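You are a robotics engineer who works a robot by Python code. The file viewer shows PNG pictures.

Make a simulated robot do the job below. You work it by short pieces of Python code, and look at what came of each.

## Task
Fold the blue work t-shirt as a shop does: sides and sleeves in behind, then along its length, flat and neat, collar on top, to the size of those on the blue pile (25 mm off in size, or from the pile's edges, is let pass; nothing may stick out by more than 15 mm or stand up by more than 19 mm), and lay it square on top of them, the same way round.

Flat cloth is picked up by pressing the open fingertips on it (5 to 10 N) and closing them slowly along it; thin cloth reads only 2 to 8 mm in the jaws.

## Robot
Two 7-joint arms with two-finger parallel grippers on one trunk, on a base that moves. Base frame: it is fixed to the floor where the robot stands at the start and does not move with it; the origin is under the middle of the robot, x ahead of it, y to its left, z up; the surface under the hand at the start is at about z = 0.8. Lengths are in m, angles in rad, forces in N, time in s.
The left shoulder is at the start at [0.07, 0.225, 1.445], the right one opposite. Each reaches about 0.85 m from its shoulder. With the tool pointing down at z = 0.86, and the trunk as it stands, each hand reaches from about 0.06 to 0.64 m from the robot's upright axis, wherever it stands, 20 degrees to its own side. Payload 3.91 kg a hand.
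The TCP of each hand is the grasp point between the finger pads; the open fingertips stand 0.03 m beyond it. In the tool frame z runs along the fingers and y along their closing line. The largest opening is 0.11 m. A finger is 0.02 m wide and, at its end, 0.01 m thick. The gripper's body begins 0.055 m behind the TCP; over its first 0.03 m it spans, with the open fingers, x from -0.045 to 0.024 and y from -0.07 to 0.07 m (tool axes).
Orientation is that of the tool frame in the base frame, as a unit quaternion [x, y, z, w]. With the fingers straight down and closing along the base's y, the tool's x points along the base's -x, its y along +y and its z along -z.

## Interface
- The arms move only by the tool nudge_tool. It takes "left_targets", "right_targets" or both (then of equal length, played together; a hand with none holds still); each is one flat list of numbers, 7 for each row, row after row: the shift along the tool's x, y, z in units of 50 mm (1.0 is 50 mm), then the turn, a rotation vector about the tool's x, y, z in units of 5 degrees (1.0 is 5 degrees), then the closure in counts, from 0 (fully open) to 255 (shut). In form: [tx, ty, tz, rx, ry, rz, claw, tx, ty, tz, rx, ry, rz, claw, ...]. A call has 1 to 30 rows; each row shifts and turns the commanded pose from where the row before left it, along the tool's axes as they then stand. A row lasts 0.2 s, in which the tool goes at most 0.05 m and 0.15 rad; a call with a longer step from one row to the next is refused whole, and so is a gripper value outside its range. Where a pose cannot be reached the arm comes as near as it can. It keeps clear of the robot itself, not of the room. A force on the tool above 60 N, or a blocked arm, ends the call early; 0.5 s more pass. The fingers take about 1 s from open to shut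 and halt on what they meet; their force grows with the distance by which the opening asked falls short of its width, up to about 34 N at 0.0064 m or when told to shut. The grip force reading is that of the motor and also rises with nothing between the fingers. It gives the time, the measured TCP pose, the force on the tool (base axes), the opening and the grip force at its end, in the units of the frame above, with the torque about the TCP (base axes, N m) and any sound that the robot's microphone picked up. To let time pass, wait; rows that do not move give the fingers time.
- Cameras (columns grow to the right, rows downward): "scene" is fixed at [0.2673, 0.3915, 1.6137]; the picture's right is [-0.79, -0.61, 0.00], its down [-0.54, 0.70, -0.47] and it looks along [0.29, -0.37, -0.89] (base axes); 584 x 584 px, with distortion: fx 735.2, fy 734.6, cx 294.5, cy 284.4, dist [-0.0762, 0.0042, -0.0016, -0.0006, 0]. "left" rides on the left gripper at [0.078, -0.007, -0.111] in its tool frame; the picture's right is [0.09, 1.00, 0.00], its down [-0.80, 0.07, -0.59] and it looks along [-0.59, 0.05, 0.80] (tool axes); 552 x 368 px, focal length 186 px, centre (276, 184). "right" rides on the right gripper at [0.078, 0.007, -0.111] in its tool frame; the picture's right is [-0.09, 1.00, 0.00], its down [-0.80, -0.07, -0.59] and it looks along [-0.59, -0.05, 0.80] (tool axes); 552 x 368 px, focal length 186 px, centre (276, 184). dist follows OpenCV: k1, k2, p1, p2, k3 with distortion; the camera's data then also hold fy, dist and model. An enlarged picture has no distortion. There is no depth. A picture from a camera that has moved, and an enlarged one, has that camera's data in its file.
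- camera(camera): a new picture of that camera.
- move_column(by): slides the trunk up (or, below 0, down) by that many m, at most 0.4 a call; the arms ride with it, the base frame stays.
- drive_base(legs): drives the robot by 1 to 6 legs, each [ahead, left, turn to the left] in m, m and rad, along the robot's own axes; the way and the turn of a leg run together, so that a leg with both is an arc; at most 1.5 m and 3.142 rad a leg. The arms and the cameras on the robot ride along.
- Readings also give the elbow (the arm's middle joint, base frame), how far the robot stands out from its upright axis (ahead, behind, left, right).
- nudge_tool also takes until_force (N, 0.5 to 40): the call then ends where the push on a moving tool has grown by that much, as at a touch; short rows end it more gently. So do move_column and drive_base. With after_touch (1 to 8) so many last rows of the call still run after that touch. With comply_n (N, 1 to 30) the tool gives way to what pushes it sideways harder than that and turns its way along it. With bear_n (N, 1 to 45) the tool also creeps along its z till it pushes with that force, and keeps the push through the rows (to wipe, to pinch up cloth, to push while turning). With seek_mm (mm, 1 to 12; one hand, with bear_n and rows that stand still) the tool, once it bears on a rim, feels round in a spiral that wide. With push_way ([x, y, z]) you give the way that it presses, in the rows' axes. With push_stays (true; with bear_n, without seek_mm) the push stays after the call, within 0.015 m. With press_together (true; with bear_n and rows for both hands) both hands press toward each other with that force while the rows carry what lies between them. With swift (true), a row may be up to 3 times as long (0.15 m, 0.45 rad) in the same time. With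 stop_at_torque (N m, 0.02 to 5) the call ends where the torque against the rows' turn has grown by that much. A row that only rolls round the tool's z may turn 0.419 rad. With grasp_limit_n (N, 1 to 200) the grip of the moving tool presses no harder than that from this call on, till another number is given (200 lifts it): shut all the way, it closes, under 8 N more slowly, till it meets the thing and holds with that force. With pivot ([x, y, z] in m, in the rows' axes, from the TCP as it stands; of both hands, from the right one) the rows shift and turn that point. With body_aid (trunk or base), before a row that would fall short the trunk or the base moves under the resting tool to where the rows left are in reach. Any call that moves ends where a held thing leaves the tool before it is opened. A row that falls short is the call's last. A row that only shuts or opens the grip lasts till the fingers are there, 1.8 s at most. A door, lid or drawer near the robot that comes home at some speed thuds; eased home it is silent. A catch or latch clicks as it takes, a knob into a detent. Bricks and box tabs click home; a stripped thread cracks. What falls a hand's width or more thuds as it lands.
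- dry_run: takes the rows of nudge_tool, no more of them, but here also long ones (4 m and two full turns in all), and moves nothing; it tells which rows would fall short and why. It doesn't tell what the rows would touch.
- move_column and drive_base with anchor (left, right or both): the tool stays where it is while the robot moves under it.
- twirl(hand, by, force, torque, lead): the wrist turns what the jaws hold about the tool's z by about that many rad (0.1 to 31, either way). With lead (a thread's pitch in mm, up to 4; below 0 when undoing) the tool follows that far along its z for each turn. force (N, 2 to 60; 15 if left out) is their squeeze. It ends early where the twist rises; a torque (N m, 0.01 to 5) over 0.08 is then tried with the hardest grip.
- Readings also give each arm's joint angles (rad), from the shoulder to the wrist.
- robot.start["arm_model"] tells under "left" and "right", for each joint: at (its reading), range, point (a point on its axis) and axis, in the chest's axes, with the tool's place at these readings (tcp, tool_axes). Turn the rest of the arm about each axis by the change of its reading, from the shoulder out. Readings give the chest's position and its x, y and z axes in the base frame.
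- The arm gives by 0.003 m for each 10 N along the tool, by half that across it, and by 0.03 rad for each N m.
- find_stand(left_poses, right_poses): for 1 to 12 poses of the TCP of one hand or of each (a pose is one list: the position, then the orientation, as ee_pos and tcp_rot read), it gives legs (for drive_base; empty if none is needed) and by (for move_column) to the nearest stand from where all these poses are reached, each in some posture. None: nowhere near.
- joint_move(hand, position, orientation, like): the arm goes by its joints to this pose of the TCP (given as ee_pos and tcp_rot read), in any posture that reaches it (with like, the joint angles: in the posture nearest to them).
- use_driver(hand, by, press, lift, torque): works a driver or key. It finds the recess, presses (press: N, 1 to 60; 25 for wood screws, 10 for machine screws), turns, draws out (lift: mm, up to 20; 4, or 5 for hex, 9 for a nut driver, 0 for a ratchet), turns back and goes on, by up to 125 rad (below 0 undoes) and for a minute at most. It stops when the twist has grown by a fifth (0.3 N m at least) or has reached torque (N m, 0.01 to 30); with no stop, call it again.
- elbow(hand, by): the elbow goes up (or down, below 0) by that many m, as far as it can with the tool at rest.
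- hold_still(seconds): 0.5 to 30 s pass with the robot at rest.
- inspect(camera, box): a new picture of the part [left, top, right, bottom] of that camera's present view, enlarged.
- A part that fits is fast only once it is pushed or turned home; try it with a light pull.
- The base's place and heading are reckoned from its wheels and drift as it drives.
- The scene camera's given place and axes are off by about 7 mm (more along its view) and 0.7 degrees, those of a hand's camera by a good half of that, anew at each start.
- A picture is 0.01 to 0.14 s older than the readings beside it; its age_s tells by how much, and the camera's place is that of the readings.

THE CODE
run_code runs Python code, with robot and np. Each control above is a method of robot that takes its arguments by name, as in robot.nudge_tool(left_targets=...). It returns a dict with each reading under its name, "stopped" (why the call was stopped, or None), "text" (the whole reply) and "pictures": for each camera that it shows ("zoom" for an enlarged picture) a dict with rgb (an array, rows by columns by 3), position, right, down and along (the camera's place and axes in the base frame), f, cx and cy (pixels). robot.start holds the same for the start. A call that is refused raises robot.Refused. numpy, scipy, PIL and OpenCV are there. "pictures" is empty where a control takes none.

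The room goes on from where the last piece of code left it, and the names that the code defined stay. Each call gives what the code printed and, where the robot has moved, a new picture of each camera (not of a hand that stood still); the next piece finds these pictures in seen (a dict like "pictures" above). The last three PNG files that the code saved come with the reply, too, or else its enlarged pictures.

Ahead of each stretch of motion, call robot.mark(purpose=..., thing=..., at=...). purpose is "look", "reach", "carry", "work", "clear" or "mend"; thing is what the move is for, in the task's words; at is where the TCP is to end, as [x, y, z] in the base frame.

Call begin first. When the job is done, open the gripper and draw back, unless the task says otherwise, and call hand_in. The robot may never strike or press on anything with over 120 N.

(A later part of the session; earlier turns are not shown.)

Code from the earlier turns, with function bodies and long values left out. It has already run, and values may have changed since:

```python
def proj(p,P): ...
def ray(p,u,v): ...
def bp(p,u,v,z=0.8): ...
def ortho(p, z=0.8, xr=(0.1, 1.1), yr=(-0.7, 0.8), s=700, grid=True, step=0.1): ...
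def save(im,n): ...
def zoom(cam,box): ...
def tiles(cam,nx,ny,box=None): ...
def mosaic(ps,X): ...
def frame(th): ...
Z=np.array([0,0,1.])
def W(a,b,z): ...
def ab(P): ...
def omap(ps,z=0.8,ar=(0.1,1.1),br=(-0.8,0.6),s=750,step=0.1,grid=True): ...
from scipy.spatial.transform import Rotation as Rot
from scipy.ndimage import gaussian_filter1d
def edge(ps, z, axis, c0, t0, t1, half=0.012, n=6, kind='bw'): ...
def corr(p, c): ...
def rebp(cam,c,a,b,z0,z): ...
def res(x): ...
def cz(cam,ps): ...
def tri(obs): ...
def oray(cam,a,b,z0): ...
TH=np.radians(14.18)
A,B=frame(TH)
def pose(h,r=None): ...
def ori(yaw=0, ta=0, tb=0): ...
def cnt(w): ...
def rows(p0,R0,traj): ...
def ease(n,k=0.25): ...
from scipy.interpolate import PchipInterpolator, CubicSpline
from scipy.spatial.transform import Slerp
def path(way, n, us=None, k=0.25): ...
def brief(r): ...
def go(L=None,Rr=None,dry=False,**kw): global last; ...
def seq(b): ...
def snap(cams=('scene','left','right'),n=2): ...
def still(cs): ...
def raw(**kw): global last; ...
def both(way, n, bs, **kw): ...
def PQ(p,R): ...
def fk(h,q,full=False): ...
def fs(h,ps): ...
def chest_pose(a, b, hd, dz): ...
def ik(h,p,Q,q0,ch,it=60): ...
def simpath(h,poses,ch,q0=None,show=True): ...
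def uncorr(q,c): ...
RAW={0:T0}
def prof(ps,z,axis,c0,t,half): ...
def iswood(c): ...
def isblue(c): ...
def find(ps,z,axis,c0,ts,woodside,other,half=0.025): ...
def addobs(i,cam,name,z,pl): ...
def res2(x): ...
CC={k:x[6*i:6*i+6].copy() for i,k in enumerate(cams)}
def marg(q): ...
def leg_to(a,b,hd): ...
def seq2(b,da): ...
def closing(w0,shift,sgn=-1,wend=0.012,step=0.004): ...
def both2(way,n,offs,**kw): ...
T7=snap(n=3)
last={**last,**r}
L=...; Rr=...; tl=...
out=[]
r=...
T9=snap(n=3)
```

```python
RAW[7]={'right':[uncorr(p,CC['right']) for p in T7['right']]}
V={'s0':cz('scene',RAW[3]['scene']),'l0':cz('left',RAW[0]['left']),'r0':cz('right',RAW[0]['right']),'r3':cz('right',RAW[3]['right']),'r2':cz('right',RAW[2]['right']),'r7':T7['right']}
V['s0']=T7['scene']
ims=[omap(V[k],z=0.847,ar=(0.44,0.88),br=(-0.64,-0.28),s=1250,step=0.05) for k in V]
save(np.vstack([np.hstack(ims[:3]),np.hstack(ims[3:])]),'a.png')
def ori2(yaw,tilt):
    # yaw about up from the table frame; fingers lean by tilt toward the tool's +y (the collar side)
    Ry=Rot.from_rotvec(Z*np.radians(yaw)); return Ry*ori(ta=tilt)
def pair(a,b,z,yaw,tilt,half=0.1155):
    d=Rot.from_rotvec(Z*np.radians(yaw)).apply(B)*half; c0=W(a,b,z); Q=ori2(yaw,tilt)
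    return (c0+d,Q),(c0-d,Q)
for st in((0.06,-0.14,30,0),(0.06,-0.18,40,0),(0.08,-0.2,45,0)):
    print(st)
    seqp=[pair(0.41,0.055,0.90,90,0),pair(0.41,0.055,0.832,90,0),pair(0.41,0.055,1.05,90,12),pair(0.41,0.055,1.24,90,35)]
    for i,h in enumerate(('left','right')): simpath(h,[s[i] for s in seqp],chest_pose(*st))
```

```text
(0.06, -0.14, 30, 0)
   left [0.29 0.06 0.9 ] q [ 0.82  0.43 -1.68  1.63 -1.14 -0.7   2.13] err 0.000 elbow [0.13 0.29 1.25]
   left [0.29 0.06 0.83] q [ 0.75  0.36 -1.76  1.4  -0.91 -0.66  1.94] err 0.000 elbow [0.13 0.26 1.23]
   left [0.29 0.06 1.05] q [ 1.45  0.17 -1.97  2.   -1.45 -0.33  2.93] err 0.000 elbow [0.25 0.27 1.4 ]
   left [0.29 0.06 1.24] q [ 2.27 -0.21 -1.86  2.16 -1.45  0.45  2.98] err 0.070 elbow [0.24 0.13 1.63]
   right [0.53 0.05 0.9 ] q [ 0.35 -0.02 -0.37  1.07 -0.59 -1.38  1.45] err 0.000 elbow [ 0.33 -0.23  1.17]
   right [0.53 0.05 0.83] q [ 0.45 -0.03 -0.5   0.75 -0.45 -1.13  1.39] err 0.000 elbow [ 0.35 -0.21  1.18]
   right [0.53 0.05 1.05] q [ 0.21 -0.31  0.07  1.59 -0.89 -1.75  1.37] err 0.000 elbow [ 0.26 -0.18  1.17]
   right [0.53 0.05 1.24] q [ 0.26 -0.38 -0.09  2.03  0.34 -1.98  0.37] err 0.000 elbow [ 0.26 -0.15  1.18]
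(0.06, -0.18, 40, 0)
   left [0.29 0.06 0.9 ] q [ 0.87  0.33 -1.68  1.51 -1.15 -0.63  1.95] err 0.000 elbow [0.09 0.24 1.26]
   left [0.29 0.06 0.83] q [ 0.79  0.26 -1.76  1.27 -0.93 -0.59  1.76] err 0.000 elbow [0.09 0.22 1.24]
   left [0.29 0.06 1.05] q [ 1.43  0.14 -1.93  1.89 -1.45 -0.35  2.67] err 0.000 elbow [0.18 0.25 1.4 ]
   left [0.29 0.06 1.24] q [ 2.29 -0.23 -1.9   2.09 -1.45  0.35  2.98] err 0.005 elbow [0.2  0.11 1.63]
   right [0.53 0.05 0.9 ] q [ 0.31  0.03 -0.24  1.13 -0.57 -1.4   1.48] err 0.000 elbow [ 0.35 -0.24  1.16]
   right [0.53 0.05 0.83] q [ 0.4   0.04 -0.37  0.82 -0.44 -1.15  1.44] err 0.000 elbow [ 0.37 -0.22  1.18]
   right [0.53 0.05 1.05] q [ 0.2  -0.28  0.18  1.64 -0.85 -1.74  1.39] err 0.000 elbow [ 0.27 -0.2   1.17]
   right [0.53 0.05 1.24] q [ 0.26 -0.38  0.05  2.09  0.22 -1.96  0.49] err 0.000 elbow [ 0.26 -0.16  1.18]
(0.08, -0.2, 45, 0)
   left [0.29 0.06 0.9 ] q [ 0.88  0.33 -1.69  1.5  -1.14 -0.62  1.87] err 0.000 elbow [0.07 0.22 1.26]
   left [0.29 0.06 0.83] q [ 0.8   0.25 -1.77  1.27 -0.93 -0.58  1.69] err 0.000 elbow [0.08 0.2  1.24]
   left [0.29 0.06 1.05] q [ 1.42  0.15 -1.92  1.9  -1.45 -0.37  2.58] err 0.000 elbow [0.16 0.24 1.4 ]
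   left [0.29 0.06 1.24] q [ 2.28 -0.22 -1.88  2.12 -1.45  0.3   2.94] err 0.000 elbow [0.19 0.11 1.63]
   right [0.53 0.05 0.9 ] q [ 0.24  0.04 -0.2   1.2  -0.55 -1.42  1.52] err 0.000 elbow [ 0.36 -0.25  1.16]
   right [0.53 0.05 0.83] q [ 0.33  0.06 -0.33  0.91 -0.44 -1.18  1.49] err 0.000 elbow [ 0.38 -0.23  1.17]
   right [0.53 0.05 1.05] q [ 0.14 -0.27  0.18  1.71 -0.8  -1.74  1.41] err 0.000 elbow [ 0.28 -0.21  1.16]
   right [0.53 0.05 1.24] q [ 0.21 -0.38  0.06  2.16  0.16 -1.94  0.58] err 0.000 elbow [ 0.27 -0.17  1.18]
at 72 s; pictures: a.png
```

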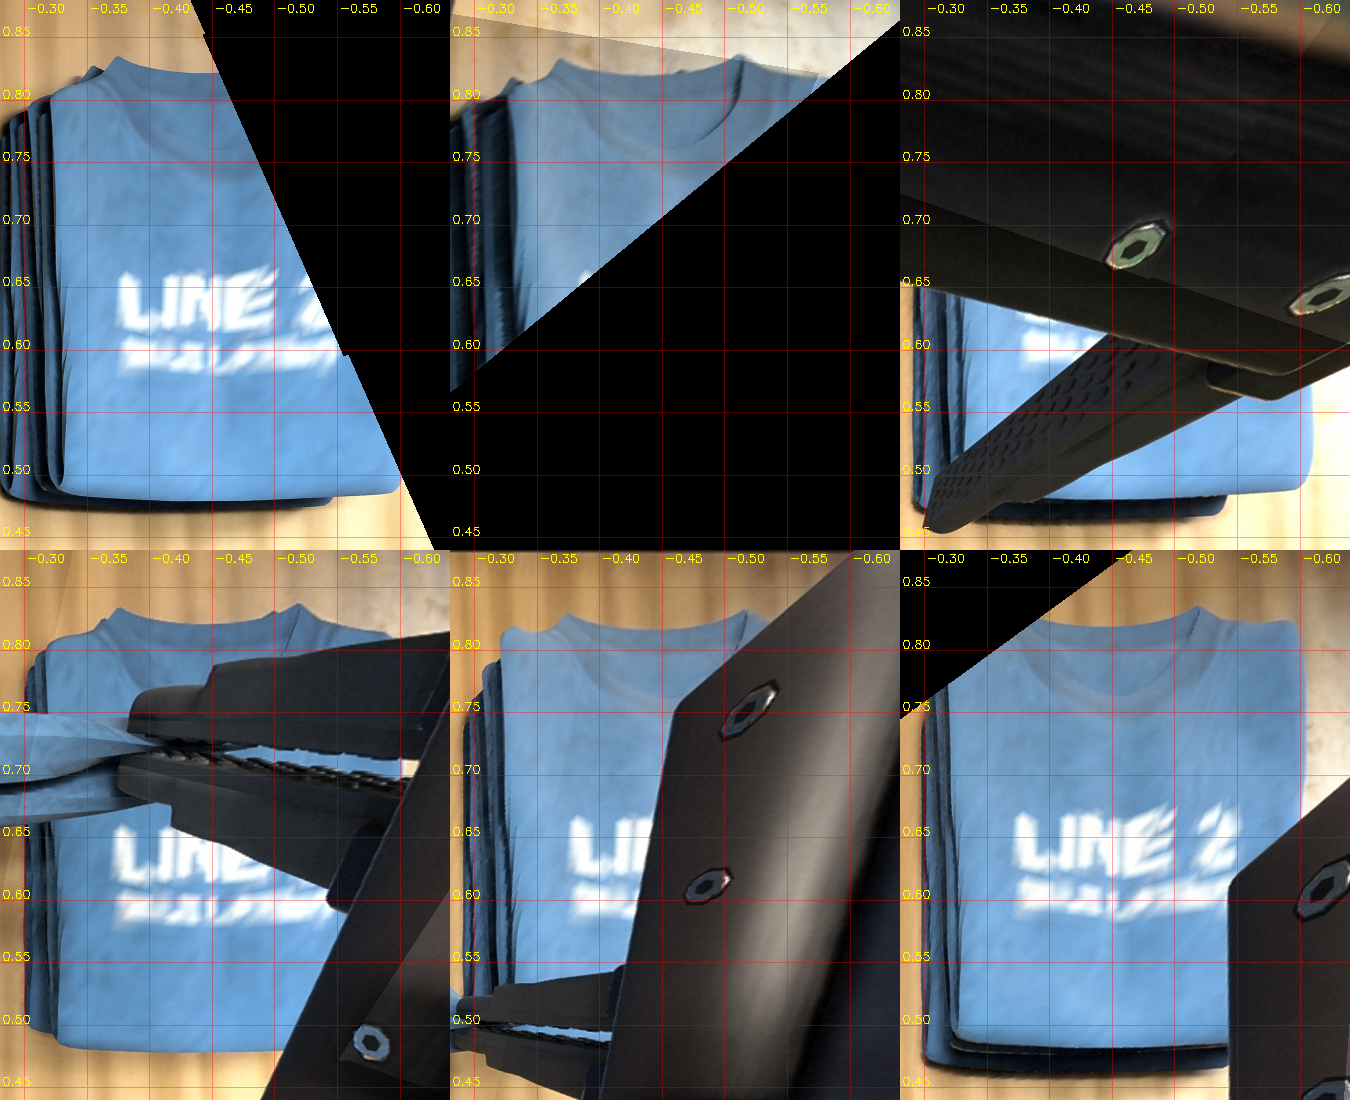

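```python
robot.mark(purpose='reach',thing='blue work t-shirt, both sides at the lengthwise fold',at=W(0.525,0.055,0.832).tolist())
lg=leg_to(0.06,-0.17,40); print(lg)
r=robot.drive_base(legs=[lg]); last={**last,**r}; brief(last)
x,y,h=last['robot x, y, heading']; print(ab([x,y,0]),np.degrees(h-TH),last['stands out'],r['text'][-80:])
```

```text
[-0.016732686443572627, -0.2086885592261428, 0.8276193887305278]
t=75.0 stopped=None
 left: ab=[0.1819 0.4165 0.9395] z^=[ 0.  0. -1.] x^=[-0.74  0.67  0.  ] F=[ 2.3 -1.6  1.2] w=0.0703 g=0.0 q=[1.185, 0.948, -1.812, 1.325, -0.972, -0.093, 0.518] elb=[-0.05  0.34  1.37]
 right: ab=[0.5791 0.0507 0.9414] z^=[ 0.01 -0.   -1.  ] x^=[-0.74  0.68 -0.01] F=[0.2 1.  0.9] w=0.0695 g=0.0 q=[0.316, -0.014, -0.091, 1.225, -0.284, -1.532, 1.817] elb=[ 0.34 -0.22  1.16]
[ 0.05963017 -0.16813032  0.        ] 39.73532852181046 [0.6, 0.26, 0.53, 0.28] axes: [[0.5864, 0.81, -0.0043], [-0.81, 0.5864, -0.0015], [0.0013, 0.0044, 1.0]]
at 75 s; pictures: scene, right, left
```

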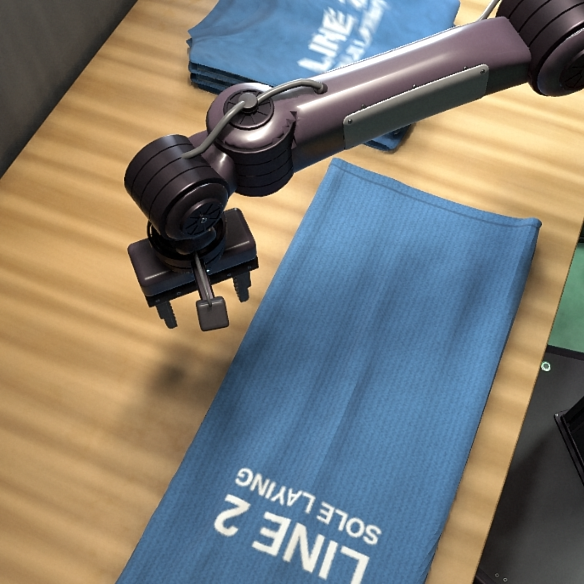

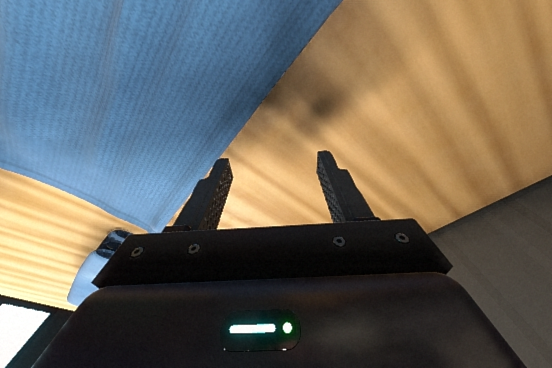

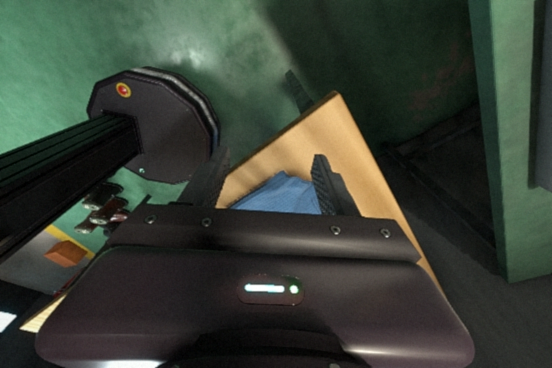

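```python
T10=snap(n=3)
save(np.hstack([omap(T10['left'],z=.80,ar=(0.1,0.62),br=(0.1,0.55),s=1100,step=0.05),omap(T10['right'],z=.812,ar=(0.1,0.62),br=(-0.35,0.3),s=1100,step=0.05)]),'a.png')
save(zoom('left',[60,30,360,260])['rgb'],'b.png')
print('tnear',np.round(find(T10['left'],0.8,0,0.217,np.arange(0.2,0.48,0.03),1,'green'),4).tolist())
print('far edge right',edge(T10['right'],0.812,0,0.555,-0.2,0.15,half=0.02).round(4).tolist(),'scene',edge(T9['scene'],0.812,0,0.555,-0.2,0.15,half=0.02).round(4).tolist())
seqp=[pair(0.41,0.055,0.90,90,0),pair(0.41,0.055,0.832,90,0),pair(0.41,0.09,1.0,90,10),pair(0.41,0.13,1.12,90,22),pair(0.41,0.16,1.24,90,35)]
r=go([s[0]+(100,) for s in seqp],[s[1]+(100,) for s in seqp],dry=True)
```

```text
tnear []
far edge right [[0.5658, -0.2], [0.559, -0.13], [0.5568, -0.06], [0.5536, 0.01], [0.551, 0.08], [0.5502, 0.15]] scene [[0.5584, -0.2], [0.558, -0.13], [0.5574, -0.06], [0.5562, 0.01], [0.5544, 0.08], [0.554, 0.15]]
right hand would fall short: row 5 (row 5: joint 5, 7 at its end (1 is at the shoulder); short by 0.012 m and 0.017 rad; another posture of the arm reaches the last pose; with body_aid the robot looks for a place from which the rows are in reach)
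at 75 s; pictures: scene, a.png, b.png
```

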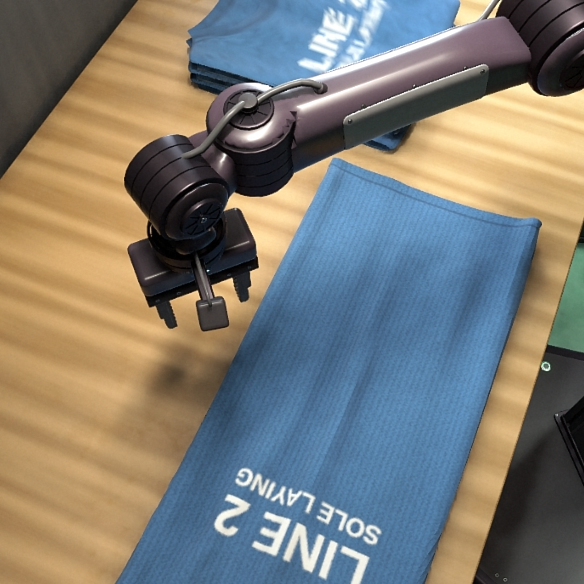

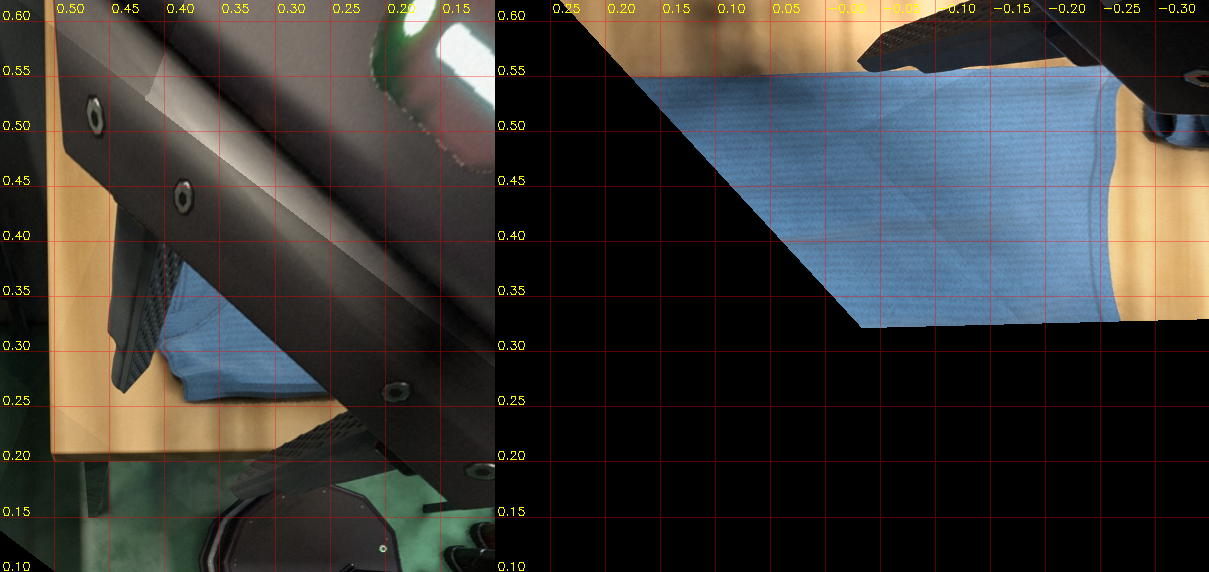

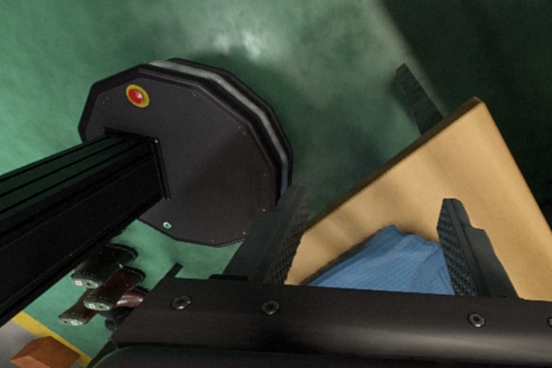

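```python
def find2(ps,z,axis,c0,ts,woodside,half=0.025):
    out=[]
    for t in ts:
        cs,im=prof(ps,z,axis,c0,t,half)
        if im.sum(1).min()<8: continue
        g=gaussian_filter1d(im[:,0],3,order=1)*woodside; i=g[25:-25].argmax()+25
        if iswood(im[i+20*woodside]) and g[i]>1.2: out.append((cs[i],t) if axis==0 else (t,cs[i]))
    return np.array(out)
tl0=np.vstack([find2(cz('left',RAW[i]['left']),0.8,1,0.493,np.arange(0.25,0.75,0.05),-1) for i in(0,3)]); print(tl0.round(4).tolist())
tl1=find2(T10['left'],0.8,1,0.503,np.arange(0.23,0.5,0.04),-1); print(tl1.round(4).tolist())
tn1=find2(T10['left'],0.8,0,0.209,np.arange(0.3,0.5,0.04),1,0.012); print(tn1.round(4).tolist())
hs=edge(T9['scene'],0.807,1,-0.268,0.36,0.5,n=4); hr=edge(T10['right'],0.807,1,-0.26,0.36,0.5,half=0.015,n=4); print(hs.round(4).tolist(),hr.round(4).tolist())
```

```text
Traceback (most recent call last):
  File "code51", line 10, in <module>
    tl0=np.vstack([find2(cz('left',RAW[i]['left']),0.8,1,0.493,np.arange(0.25,0.75,0.05),-1) for i in(0,3)]); print(tl0.round(4).tolist())
ValueError: all the input array dimensions except for the concatenation axis must match exactly, but along dimension 1, the array at index 0 has size 2 and the array at index 1 has size 0
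at 75 s; pictures: none, as the robot has not moved
```

```python
for i in (0,1,2,3,5):
    print(i,find2(cz('left',RAW[i]['left']),0.8,1,0.493,np.arange(0.25,0.75,0.07),-1).round(4).tolist())
print(7,find2(T7['left'],0.8,1,0.493,np.arange(0.25,0.75,0.07),-1).round(4).tolist())
tl1=find2(T10['left'],0.8,1,0.503,np.arange(0.23,0.5,0.04),-1); print(tl1.round(4).tolist())
tn1=find2(T10['left'],0.8,0,0.209,np.arange(0.3,0.5,0.04),1,0.012); print(tn1.round(4).tolist())
hs=edge(T9['scene'],0.807,1,-0.268,0.36,0.5,n=4); hr=edge(T10['right'],0.807,1,-0.26,0.36,0.5,half=0.015,n=4); print(hs.round(4).tolist(),hr.round(4).tolist())
```

```text
0 [[0.46, 0.5006], [0.53, 0.5008], [0.6, 0.501], [0.67, 0.5012], [0.74, 0.5012]]
1 []
2 []
3 []
5 []
7 [[0.46, 0.4992], [0.53, 0.4994], [0.6, 0.4998], [0.67, 0.5]]
[[0.23, 0.5044], [0.27, 0.5048], [0.31, 0.5054], [0.35, 0.506], [0.39, 0.5064], [0.43, 0.507], [0.47, 0.5074]]
[[0.212, 0.3], [0.2098, 0.34], [0.209, 0.38], [0.2084, 0.42], [0.2078, 0.46]]
[[0.36, -0.2716], [0.4067, -0.2698], [0.4533, -0.2706], [0.5, -0.2724]] [[0.36, -0.2686], [0.4067, -0.265], [0.4533, -0.2672], [0.5, -0.2724]]
at 75 s; pictures: none, as the robot has not moved
```

```python
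OR=Rot.identity(); OT=np.zeros(3)
def addcorr(deg,about,shift):
    # true = Rz(deg)*(now-about)+about+shift, on top of the present correction
    global OR,OT
    Rz=Rot.from_rotvec(Z*np.radians(deg)); c0=W(about[0],about[1],0)
    OT=Rz.apply(OT-c0)+c0+W(shift[0],shift[1],0); OR=Rz*OR
addcorr(-0.8,(0.45,0.08),(0.0032,-0.007))
def pose(h,r=None):
    r=r or last
    return OR.apply(np.array(r[h+'_ee_pos'],float))+OT,OR*Rot.from_quat(r[h+'_tcp_rot'])
def otf(p):
    q=dict(p); q['position']=OR.apply(p['position'])+OT
    for k in('right','down','along'): q[k]=OR.apply(p[k])
    return q
def snap(cams=('scene','left','right'),n=2):
    return {c:[p if c=='scene' else otf(p) for p in cz(c,tiles(c,n,n))] for c in cams}
def rep(P): return (OR.inv().apply(P-OT)).tolist()
def base():
    x,y,h=last['robot x, y, heading']; P=OR.apply([x,y,0])+OT; return P,h+OR.as_rotvec()[2]
def leg_to(a,b,hd):
    P,h=base(); d=(W(a,b,0)-P)[:2]; th=TH+np.radians(hd)-h
    c_,s_=np.cos(h+th/2),np.sin(h+th/2); v=np.array([c_*d[0]+s_*d[1],-s_*d[0]+c_*d[1]])/np.sinc(th/2/np.pi)
    return [float(v[0]),float(v[1]),float(th)]
def dr(seqp):
    a={'left_targets':rows(*pose('left'),[s[0]+(100,) for s in seqp]),'right_targets':rows(*pose('right'),[s[1]+(100,) for s in seqp])}
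    return robot.dry_run(**a)['text']
pre=[pair(0.41,0.055,0.90,90,0),pair(0.41,0.055,0.832,90,0)]
for bb,tl,yw in((0.16,45,90),(0.16,60,90),(0.10,45,90),(0.10,25,90),(0.055,35,90),(0.2,50,90)):
    sq=pre+[pair(0.41,0.055+(bb-0.055)*s,0.832+0.40*s,90+(yw-90)*s,tl*s) for s in(0.25,0.5,0.75,0.88,1)]
    print(bb,tl,dr(sq))
```

```text
0.16 45 every row is in reach
0.16 60 left hand would fall short: row 5, 6, 7 (row 5: joint 5, 7 at its end (1 is at the shoulder); short by 0.033 m and 0.087 rad; the last pose is in reach with the trunk moved by -0.15 m; with body_aid the robot looks for a place from which the rows are in reach)
0.1 45 left hand would fall short: row 6, 7 (row 6: joint 5, 7 at its end (1 is at the shoulder); short by 0.035 m and 0.07 rad; the last pose is in reach with the trunk moved by -0.1 m; with body_aid the robot looks for a place from which the rows are in reach)
0.1 25 every row is in reach
0.055 35 left hand would fall short: row 6 (row 6: joint 5, 7 at its end (1 is at the shoulder); short by 0.017 m and 0.035 rad; another posture of the arm reaches the last pose; with body_aid the robot looks for a place from which the rows are in reach)
right hand would fall short: row 7 (row 7: joint 5, 7 at its end (1 is at the shoulder); short by 0.037 m and 0.052 rad; another posture of the arm reaches the last pose; with body_aid the robot looks for a place from which the rows are in reach)
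0.2 50 every row is in reach
at 75 s; pictures: scene
```

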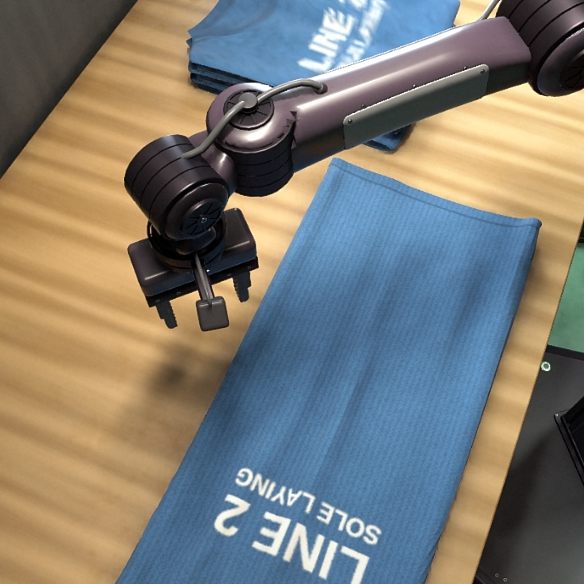

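```python
def as_from(st,pp):
    # pose pair as seen from stand st, put in front of the robot as it stands now
    P,h=base(); Rz=Rot.from_rotvec(Z*(h-(TH+np.radians(st[2])))); o=W(st[0],st[1],0)
    return tuple((Rz.apply(p-o)+P,Rz*Q) for p,Q in pp)
def lerp_pair(p1,p2,n):
    # rigid blend of two pose pairs
    c1=(p1[0][0]+p1[1][0])/2; c2=(p2[0][0]+p2[1][0])/2; sl=Slerp([0,1],Rot.concatenate([p1[0][1],p2[0][1]])); half=np.linalg.norm(p1[0][0]-p1[1][0])/2; o=[]
    for s in np.linspace(0,1,n+1)[1:]:
        Q=sl(s); d=Q.apply([half,0,0]); c0=c1+(c2-c1)*s; o.append(((c0+d,Q),(c0-d,Q)))
    return o
for bb,tl in((0.16,45),(0.2,50),(0.10,25)):
  for F in((0.08,-0.33,-8),(0.11,-0.33,-8),(0.10,-0.33,0)):
    sq=pre+[pair(0.41,0.055+(bb-0.055)*s,0.832+0.41*s,90,tl*s) for s in(0.25,0.5,0.75,0.88,1)]
    sq+=lerp_pair(sq[-1],as_from(F,pair(0.84,-0.452,1.24,0,50)),4)
    sq+=[as_from(F,pair(a,-0.452,z,0,t)) for a,z,t in((0.81,1.19,50),(0.7,1.08,48),(0.58,0.96,46),(0.48,0.89,45),(0.44,0.92,45))]
    print(bb,tl,F,dr(sq))
```

```text
0.16 45 (0.08, -0.33, -8) every row is in reach
0.16 45 (0.11, -0.33, -8) every row is in reach
0.16 45 (0.1, -0.33, 0) every row is in reach
0.2 50 (0.08, -0.33, -8) every row is in reach
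0.2 50 (0.11, -0.33, -8) every row is in reach
0.2 50 (0.1, -0.33, 0) every row is in reach
0.1 25 (0.08, -0.33, -8) right hand would fall short: row 7, 9, 10, 11, 12, 13, 14, 15, 16 (row 7: the arm would meet the robot's body; short by 0.015 m and 0.017 rad; another posture of the arm reaches the last pose; with body_aid the robot looks for a place from which the rows are in reach)
0.1 25 (0.11, -0.33, -8) right hand would fall short: row 7, 9, 10, 11, 12, 13, 14, 15, 16 (row 7: the arm would meet the robot's body; short by 0.015 m and 0.017 rad; another posture of the arm reaches the last pose; with body_aid the robot looks for a place from which the rows are in reach)
0.1 25 (0.1, -0.33, 0) right hand would fall short: row 7, 10 (row 7: the arm would meet the robot's body; short by 0.015 m and 0.017 rad; another posture of the arm reaches the last pose; with body_aid the robot looks for a place from which the rows are in reach)
at 75 s; pictures: scene
```

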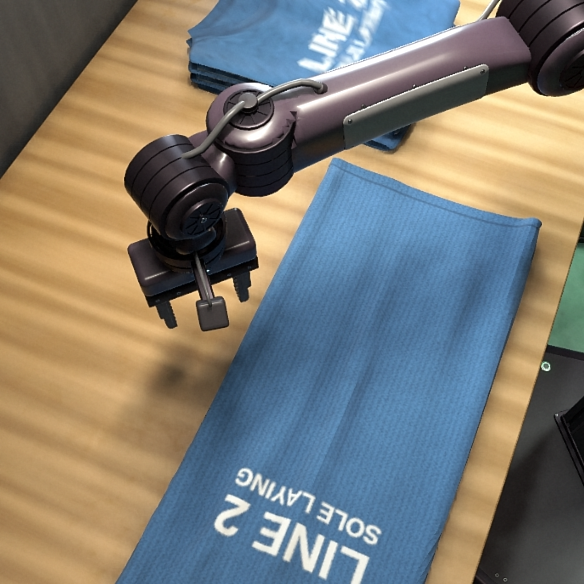

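```python
c=cnt(0.066); bM=0.055
PL,PR=pair(0.41,bM,0.875,90,0)
L=path([pose('left')+(cnt(0.07),),(W(0.27,0.16,0.915),ori2(80,0),c),PL+(c,)],14)
Rr=path([pose('right')+(cnt(0.07),),PR+(c,)],14)
r=go(L,Rr,dry=True)
if 'short' not in r['text']:
    r=go(L,Rr)
    T11=snap(n=2)
    save(np.vstack([omap(T11['right'],z=.812,ar=(0.42,0.62),br=(-0.3,0.45),s=1400,step=0.05),omap(T11['left'],z=.812,ar=(0.18,0.44),br=(-0.3,0.45),s=1400,step=0.05)]),'a.png')
```

```text
every row is in reach
t=79.0 stopped=None
 left: ab=[0.2947 0.0547 0.8752] z^=[-0.  0. -1.] x^=[-1.  0.  0.] F=[-0.3 -0.   1.6] w=0.0661 g=0.1 q=[0.827, 0.312, -1.693, 1.45, -1.086, -0.653, 1.902] elb=[0.08 0.24 1.24]
 right: ab=[0.5257 0.0548 0.8751] z^=[-0.01  0.   -1.  ] x^=[-1.    0.    0.01] F=[0.1 0.3 0.7] w=0.0665 g=0.1 q=[0.316, 0.037, -0.278, 1.061, -0.524, -1.325, 1.45] elb=[ 0.35 -0.23  1.16]
at 79 s; pictures: scene, right, left, a.png
```

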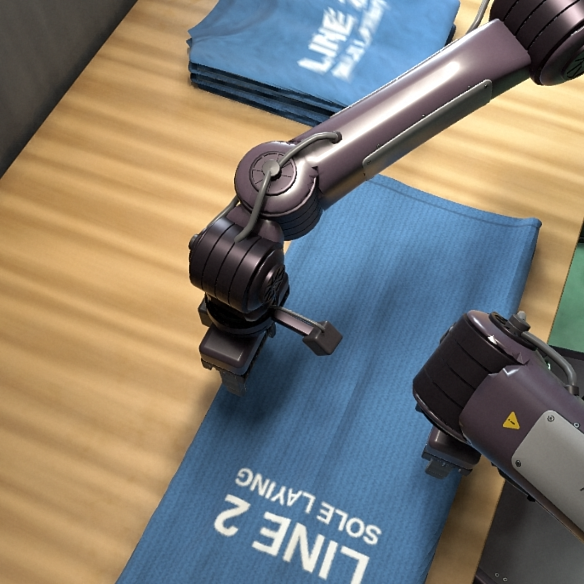

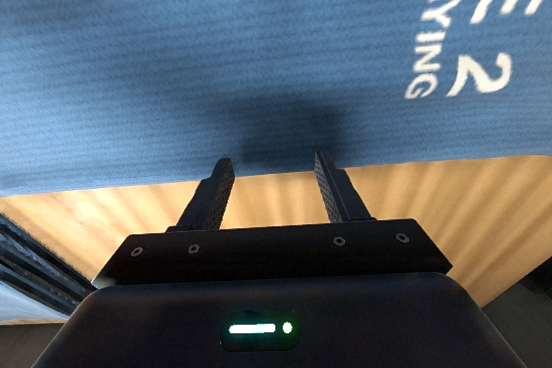

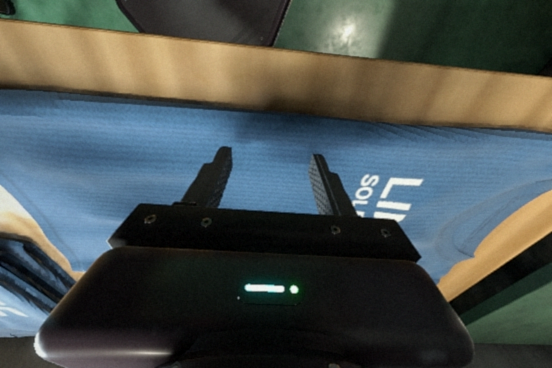

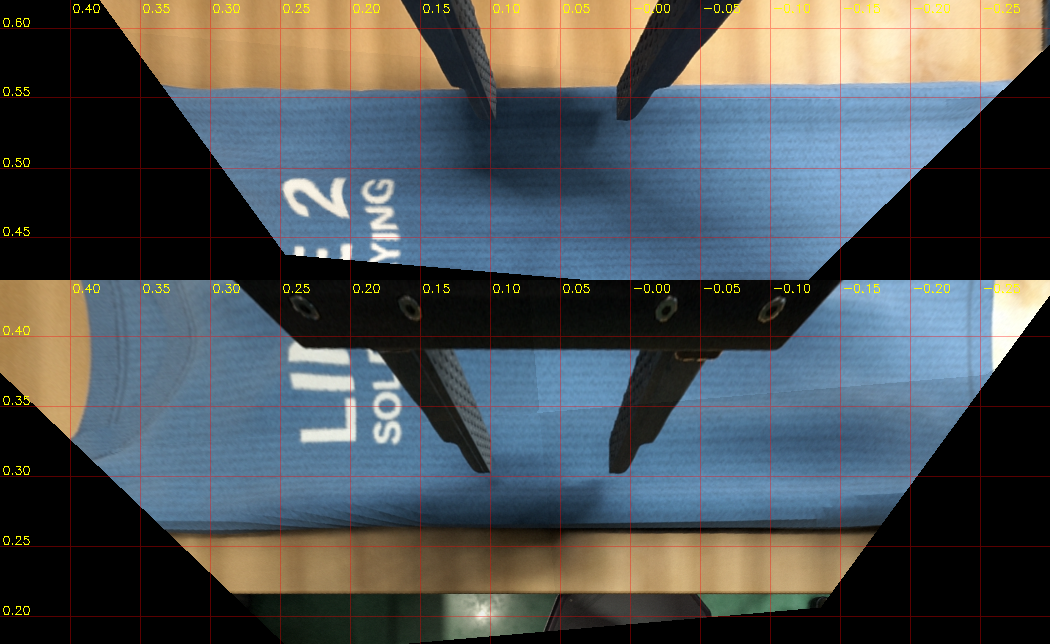

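```python
L=path([pose('left')+(c,),(W(0.294,0.054,0.838),ori2(90,0),c)],5)
Rr=path([pose('right')+(c,),(W(0.525,0.056,0.838),ori2(90,0),c)],5)
r=go(L,Rr)
r=raw(left_targets=still([c]*7),right_targets=still([c]*7),bear_n=8)
if min(r['left_ft_force'][2],r['right_ft_force'][2])>5.5:
    cs=[cnt(w) for w in np.arange(0.060,0.013,-0.0065)]+[255,255]
    r=raw(left_targets=still(cs),right_targets=still(cs),bear_n=8)
```

```text
t=80.8 stopped=None
 left: ab=[0.2941 0.0541 0.8379] z^=[ 0.  0. -1.] x^=[-1.  0. -0.] F=[-0.1 -0.8  2.3] w=0.0661 g=0.0 q=[0.789, 0.272, -1.74, 1.323, -0.962, -0.627, 1.801] elb=[0.09 0.23 1.23]
 right: ab=[0.5252 0.0562 0.8387] z^=[ 0.  0. -1.] x^=[-1.  0. -0.] F=[-0.3  0.4  2.1] w=0.0665 g=0.0 q=[0.367, 0.04, -0.354, 0.897, -0.442, -1.19, 1.419] elb=[ 0.36 -0.22  1.17]
t=82.4 stopped=None
 left: ab=[0.2941 0.0534 0.8347] z^=[ 0.  0. -1.] x^=[-1.  0. -0.] F=[-0.8  0.1  6.4] w=0.0661 g=0.0 q=[0.784, 0.264, -1.742, 1.306, -0.951, -0.621, 1.791] elb=[0.09 0.23 1.23]
 right: ab=[0.5253 0.0568 0.834 ] z^=[ 0.  0. -1.] x^=[-1.  0. -0.] F=[-1.2 -0.2  8.4] w=0.0661 g=0.0 q=[0.384, 0.035, -0.363, 0.859, -0.428, -1.169, 1.408] elb=[ 0.36 -0.22  1.17]
t=86.5 stopped=None
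 left: ab=[0.2946 0.0539 0.8347] z^=[-0. -0. -1.] x^=[-1. -0.  0.] F=[1.  1.2 8.2] w=0.008 g=34.1 q=[0.78, 0.265, -1.735, 1.302, -0.955, -0.621, 1.791] elb=[0.09 0.22 1.23]
 right: ab=[0.5255 0.0578 0.834 ] z^=[ 0.01 -0.   -1.  ] x^=[-1.   -0.   -0.01] F=[0.6 0.6 8.2] w=0.0076 g=33.9 q=[0.386, 0.035, -0.37, 0.857, -0.422, -1.169, 1.405] elb=[ 0.36 -0.22  1.17]
at 87 s; pictures: scene, right, left
```

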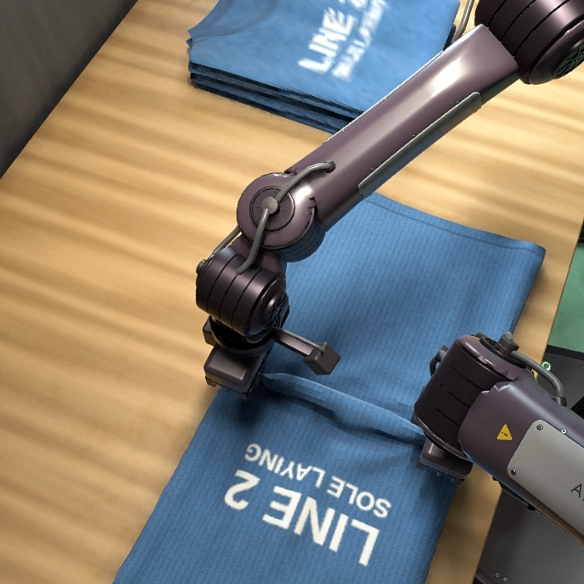

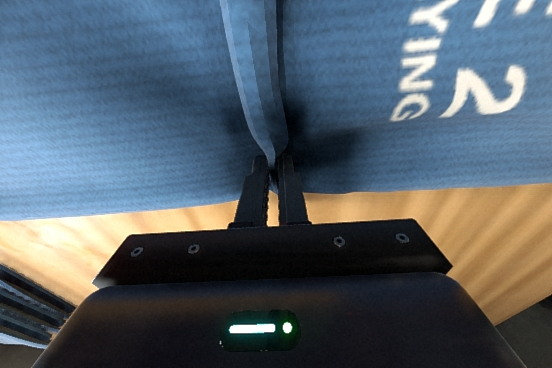

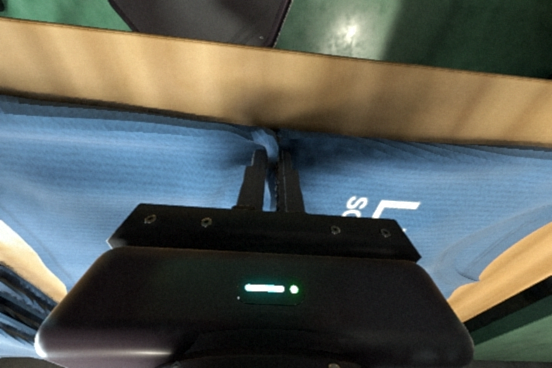

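```python
robot.mark(purpose='work',thing='blue work t-shirt: fold along its length',at=rep(W(0.526,0.19,1.24)))
HALF=0.1163
def pairpath(way,n,k=0.25,c=255,start=None):
    # way: (a,b,z,yaw,tilt) of the point between the hands
    way=np.array([start]+list(way),float); d=np.linalg.norm(np.diff(way[:,:3],axis=0),axis=1)+np.abs(np.diff(way[:,3]))*0.002+1e-6
    us=np.r_[0,np.cumsum(d)]/d.sum(); f=PchipInterpolator(us,way); L=[];R=[]
    for s in ease(n,k):
        pl,pr=pair(*f(s),half=HALF); L.append(pl+(c,)); R.append(pr+(c,))
    return L,R
def now():
    (pl,Ql),(pr,Qr)=pose('left'),pose('right'); c0=ab((pl+pr)/2); d=ab(pl-pr); yaw=np.degrees(np.arctan2(-d[0],d[1]))
    zt=(Ql.apply([0,0,1])+Qr.apply([0,0,1]))/2
    return (*c0,yaw,np.degrees(np.arctan2(np.linalg.norm(zt[:2]),-zt[2])))
L,Rr=pairpath([(0.41,0.062,0.89,90,3),(0.41,0.13,1.07,90,26)],14,start=now())
r=go(L,Rr,dry=True)
if 'short' not in r['text']: r=go(L,Rr)
```

```text
every row is in reach
t=90.2 stopped=None
 left: ab=[0.2924 0.1301 1.0665] z^=[ 0.    0.44 -0.9 ] x^=[-1.  0. -0.] F=[ 0.  -3.1 -2.7] w=0.0076 g=33.7 q=[1.656, 0.059, -2.136, 1.937, -1.442, -0.29, 2.798] elb=[0.2  0.24 1.46]
 right: ab=[0.5257 0.128  1.0658] z^=[-0.    0.44 -0.9 ] x^=[-1.    0.01  0.  ] F=[-0.4  0.2 -1.2] w=0.0072 g=34.2 q=[0.368, -0.169, 0.11, 1.452, -1.37, -1.395, 2.007] elb=[ 0.32 -0.18  1.17]
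at 90 s; pictures: scene, right, left
```

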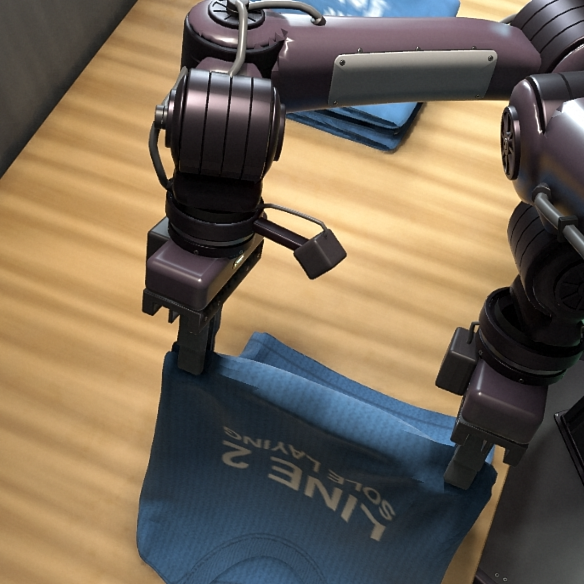

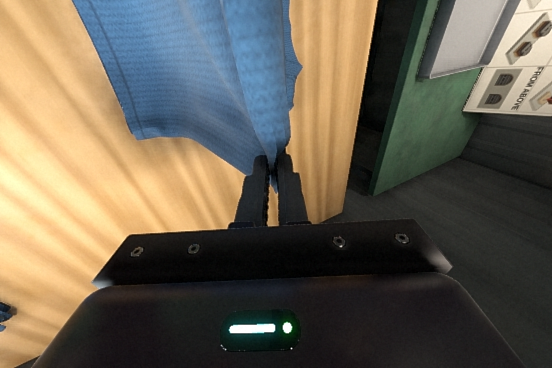

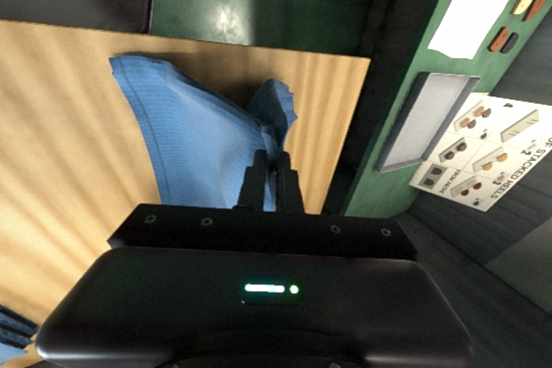

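```python
save(zoom('left',[90,30,330,210])['rgb'],'a.png'); save(zoom('right',[70,0,330,190])['rgb'],'b.png'); save(zoom('scene',[120,300,520,584])['rgb'],'c.png')
```

```text
at 92 s; pictures: a.png, b.png, c.png
```

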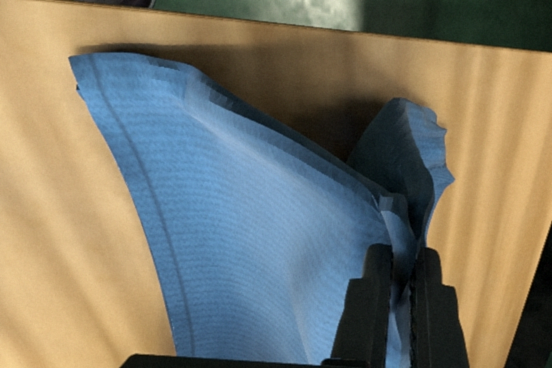

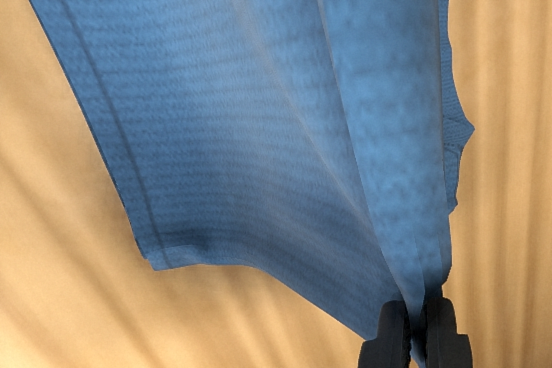

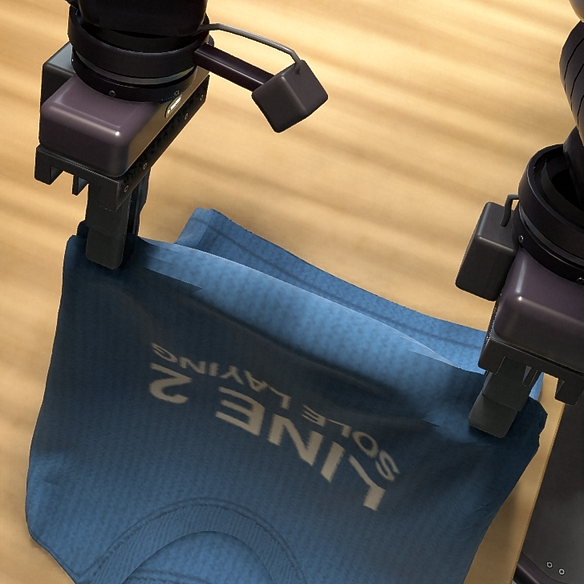

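```python
for bb,tl in((0.19,48),(0.21,48),(0.2,42),(0.22,45)):
    L,Rr=pairpath([(0.41,bb,1.24,90,tl)],11,start=now())
    r=go(L,Rr,dry=True)
    if 'short' not in r['text']: break
print(bb,tl)
if 'short' not in r['text']: r=go(L,Rr)
```

```text
every row is in reach
0.19 48
t=96.2 stopped=None
 left: ab=[0.2931 0.1886 1.2404] z^=[ 0.    0.74 -0.67] x^=[-1.  0. -0.] F=[ 0.8 -2.  -1. ] w=0.0072 g=34.0 q=[2.429, -0.218, -2.248, 2.173, -1.306, 0.208, 2.918] elb=[0.17 0.11 1.66]
 right: ab=[0.5269 0.189  1.2408] z^=[-0.    0.74 -0.67] x^=[-1. -0. -0.] F=[-0.2  0.8 -0.9] w=0.0068 g=34.4 q=[0.805, 0.4, -0.548, 1.667, -1.262, -0.574, 2.759] elb=[ 0.49 -0.24  1.26]
at 96 s; pictures: scene, right, left
```

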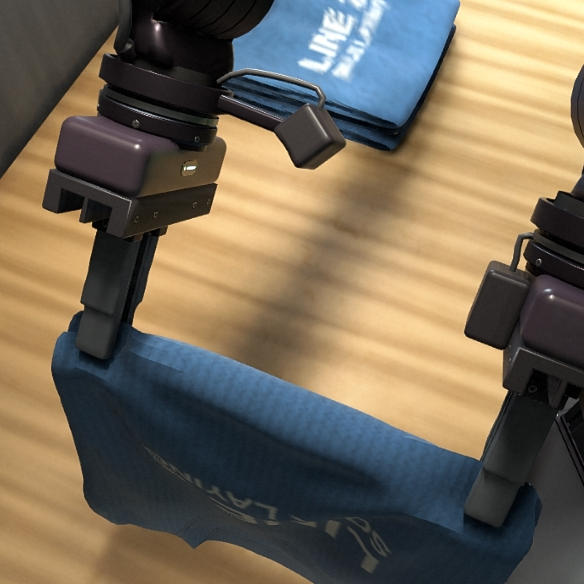

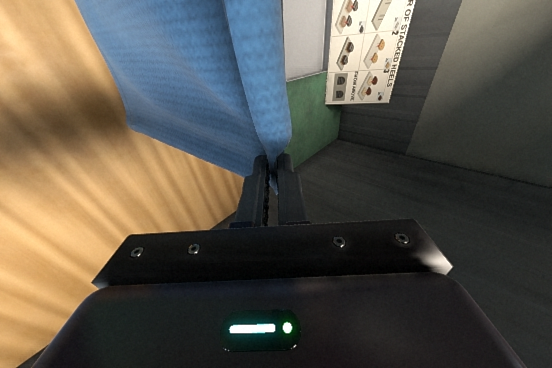

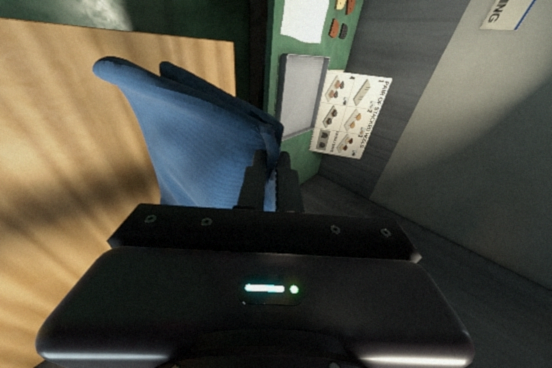

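```python
save(zoom('left',[70,30,310,210])['rgb'],'a.png'); save(zoom('right',[50,0,330,190])['rgb'],'b.png'); save(zoom('scene',[30,300,560,584])['rgb'],'c.png')
sn={k:(cz(k,v) if k=='scene' else otf(cz(k,v))) for k,v in seen.items() if k in CC}
for nm,cam,px in(('hem near corner','left',(97,66)),('shoulder near','left',(163,66)),('hem far corner','right',(129,127)),('neck far','scene',(194,547)),('shoulder far','scene',(88,505))):
    print(nm,[np.round(ab(bp(sn[cam],*px,z)),3).tolist() for z in(0.87,0.90,0.93)])
```

```text
hem near corner [[0.265, 0.175, 0.87], [0.261, 0.17, 0.9], [0.258, 0.165, 0.93]]
shoulder near [[0.264, 0.276, 0.87], [0.261, 0.264, 0.9], [0.257, 0.252, 0.93]]
hem far corner [[0.549, 0.183, 0.87], [0.542, 0.178, 0.9], [0.535, 0.174, 0.93]]
neck far [[0.489, 0.266, 0.87], [0.484, 0.268, 0.9], [0.479, 0.27, 0.93]]
shoulder far [[0.605, 0.273, 0.87], [0.595, 0.275, 0.9], [0.585, 0.277, 0.93]]
at 97 s; pictures: a.png, b.png, c.png
```

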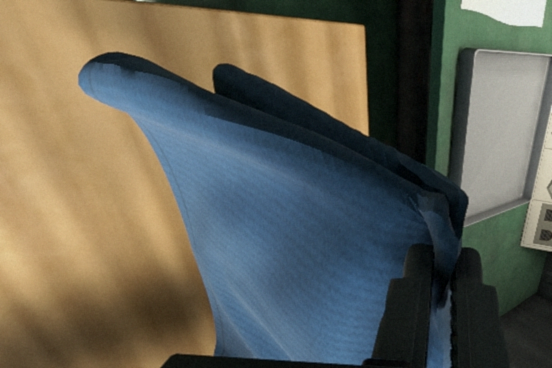

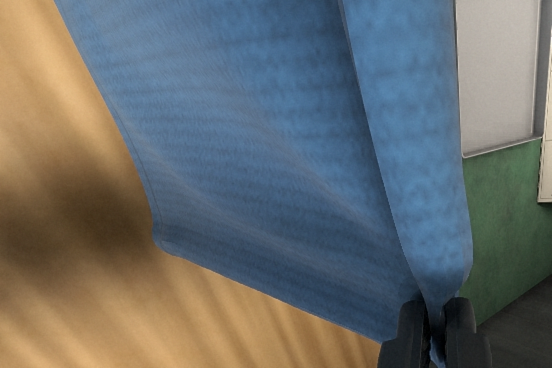

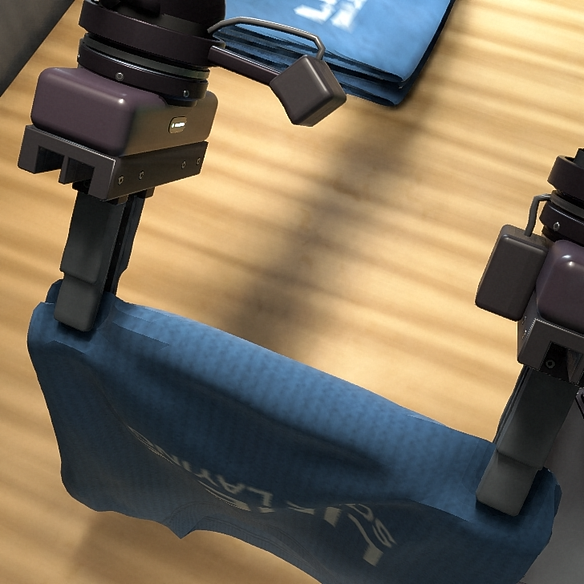

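```python
cur=(pose('left'),pose('right'))
lay=[(0.87,1.20,52),(0.87,1.145,52),(0.78,1.135,50),(0.68,1.075,48),(0.57,0.975,46),(0.50,0.905,45),(0.475,0.888,45),(0.44,0.92,45)]
for F in((0.09,-0.335,-8),(0.11,-0.335,-8),(0.11,-0.335,-15),(0.13,-0.335,-10),(0.11,-0.335,0)):
    sq=lerp_pair(cur,as_from(F,pair(0.85,-0.452,1.235,0,52,HALF)),5)+[as_from(F,pair(a,-0.452,z,0,t,HALF)) for a,z,t in lay]
    print(F,dr(sq))
```

```text
(0.09, -0.335, -8) every row is in reach
(0.11, -0.335, -8) every row is in reach
(0.11, -0.335, -15) every row is in reach
(0.13, -0.335, -10) every row is in reach
(0.11, -0.335, 0) every row is in reach
at 97 s; pictures: scene
```

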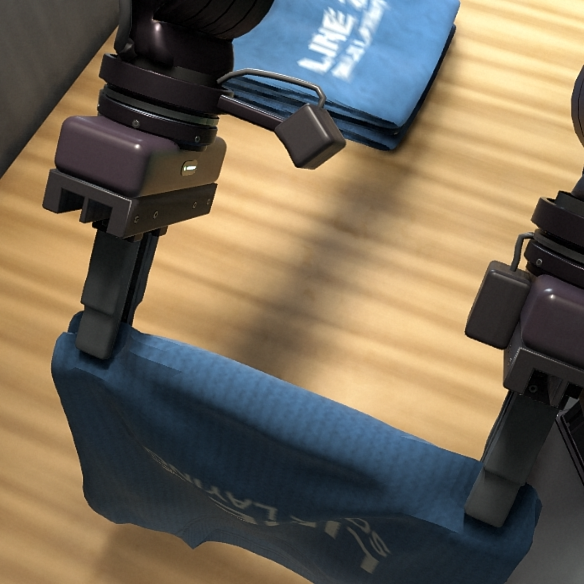

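```python
robot.mark(purpose='carry',thing='folded blue work t-shirt onto the blue pile',at=rep(W(0.475,-0.568,0.888)))
lg=leg_to(0.115,-0.33,-8); print(lg)
r=robot.drive_base(legs=[lg]); last={**last,**r}; brief(last)
P,h=base(); print(ab(P),np.degrees(h-TH),last['stands out'],r['text'][-60:]); print(np.round(now(),3))
```

```text
[0.011128201361368308, -0.1741938361042119, -0.8191760182107957]
t=100.9 stopped=None
 left: ab=[ 0.5376 -0.274   1.2402] z^=[ 0.57  0.48 -0.67] x^=[-0.65  0.76 -0.  ] F=[-1.4 -1.9 -2.4] w=0.0072 g=34.5 q=[2.337, -0.159, -2.203, 2.157, -1.424, 0.155, 2.901] elb=[ 0.43 -0.22  1.64]
 right: ab=[ 0.6896 -0.4516  1.2411] z^=[ 0.57  0.48 -0.67] x^=[-0.65  0.76 -0.  ] F=[ 1.5  0.5 -1.5] w=0.0065 g=34.3 q=[0.799, 0.4, -0.548, 1.672, -1.257, -0.579, 2.759] elb=[ 0.34 -0.7   1.26]
[ 0.11193887 -0.33195049  0.        ] -10.453633418466497 [0.62, 0.26, 0.29, 0.41] -0.0041], [-0.0798, 0.9968, 0.0015], [0.0042, -0.0012, 1.0]]
[ 0.614 -0.363  1.241 40.562 48.206]
at 101 s; pictures: scene, right, left
```

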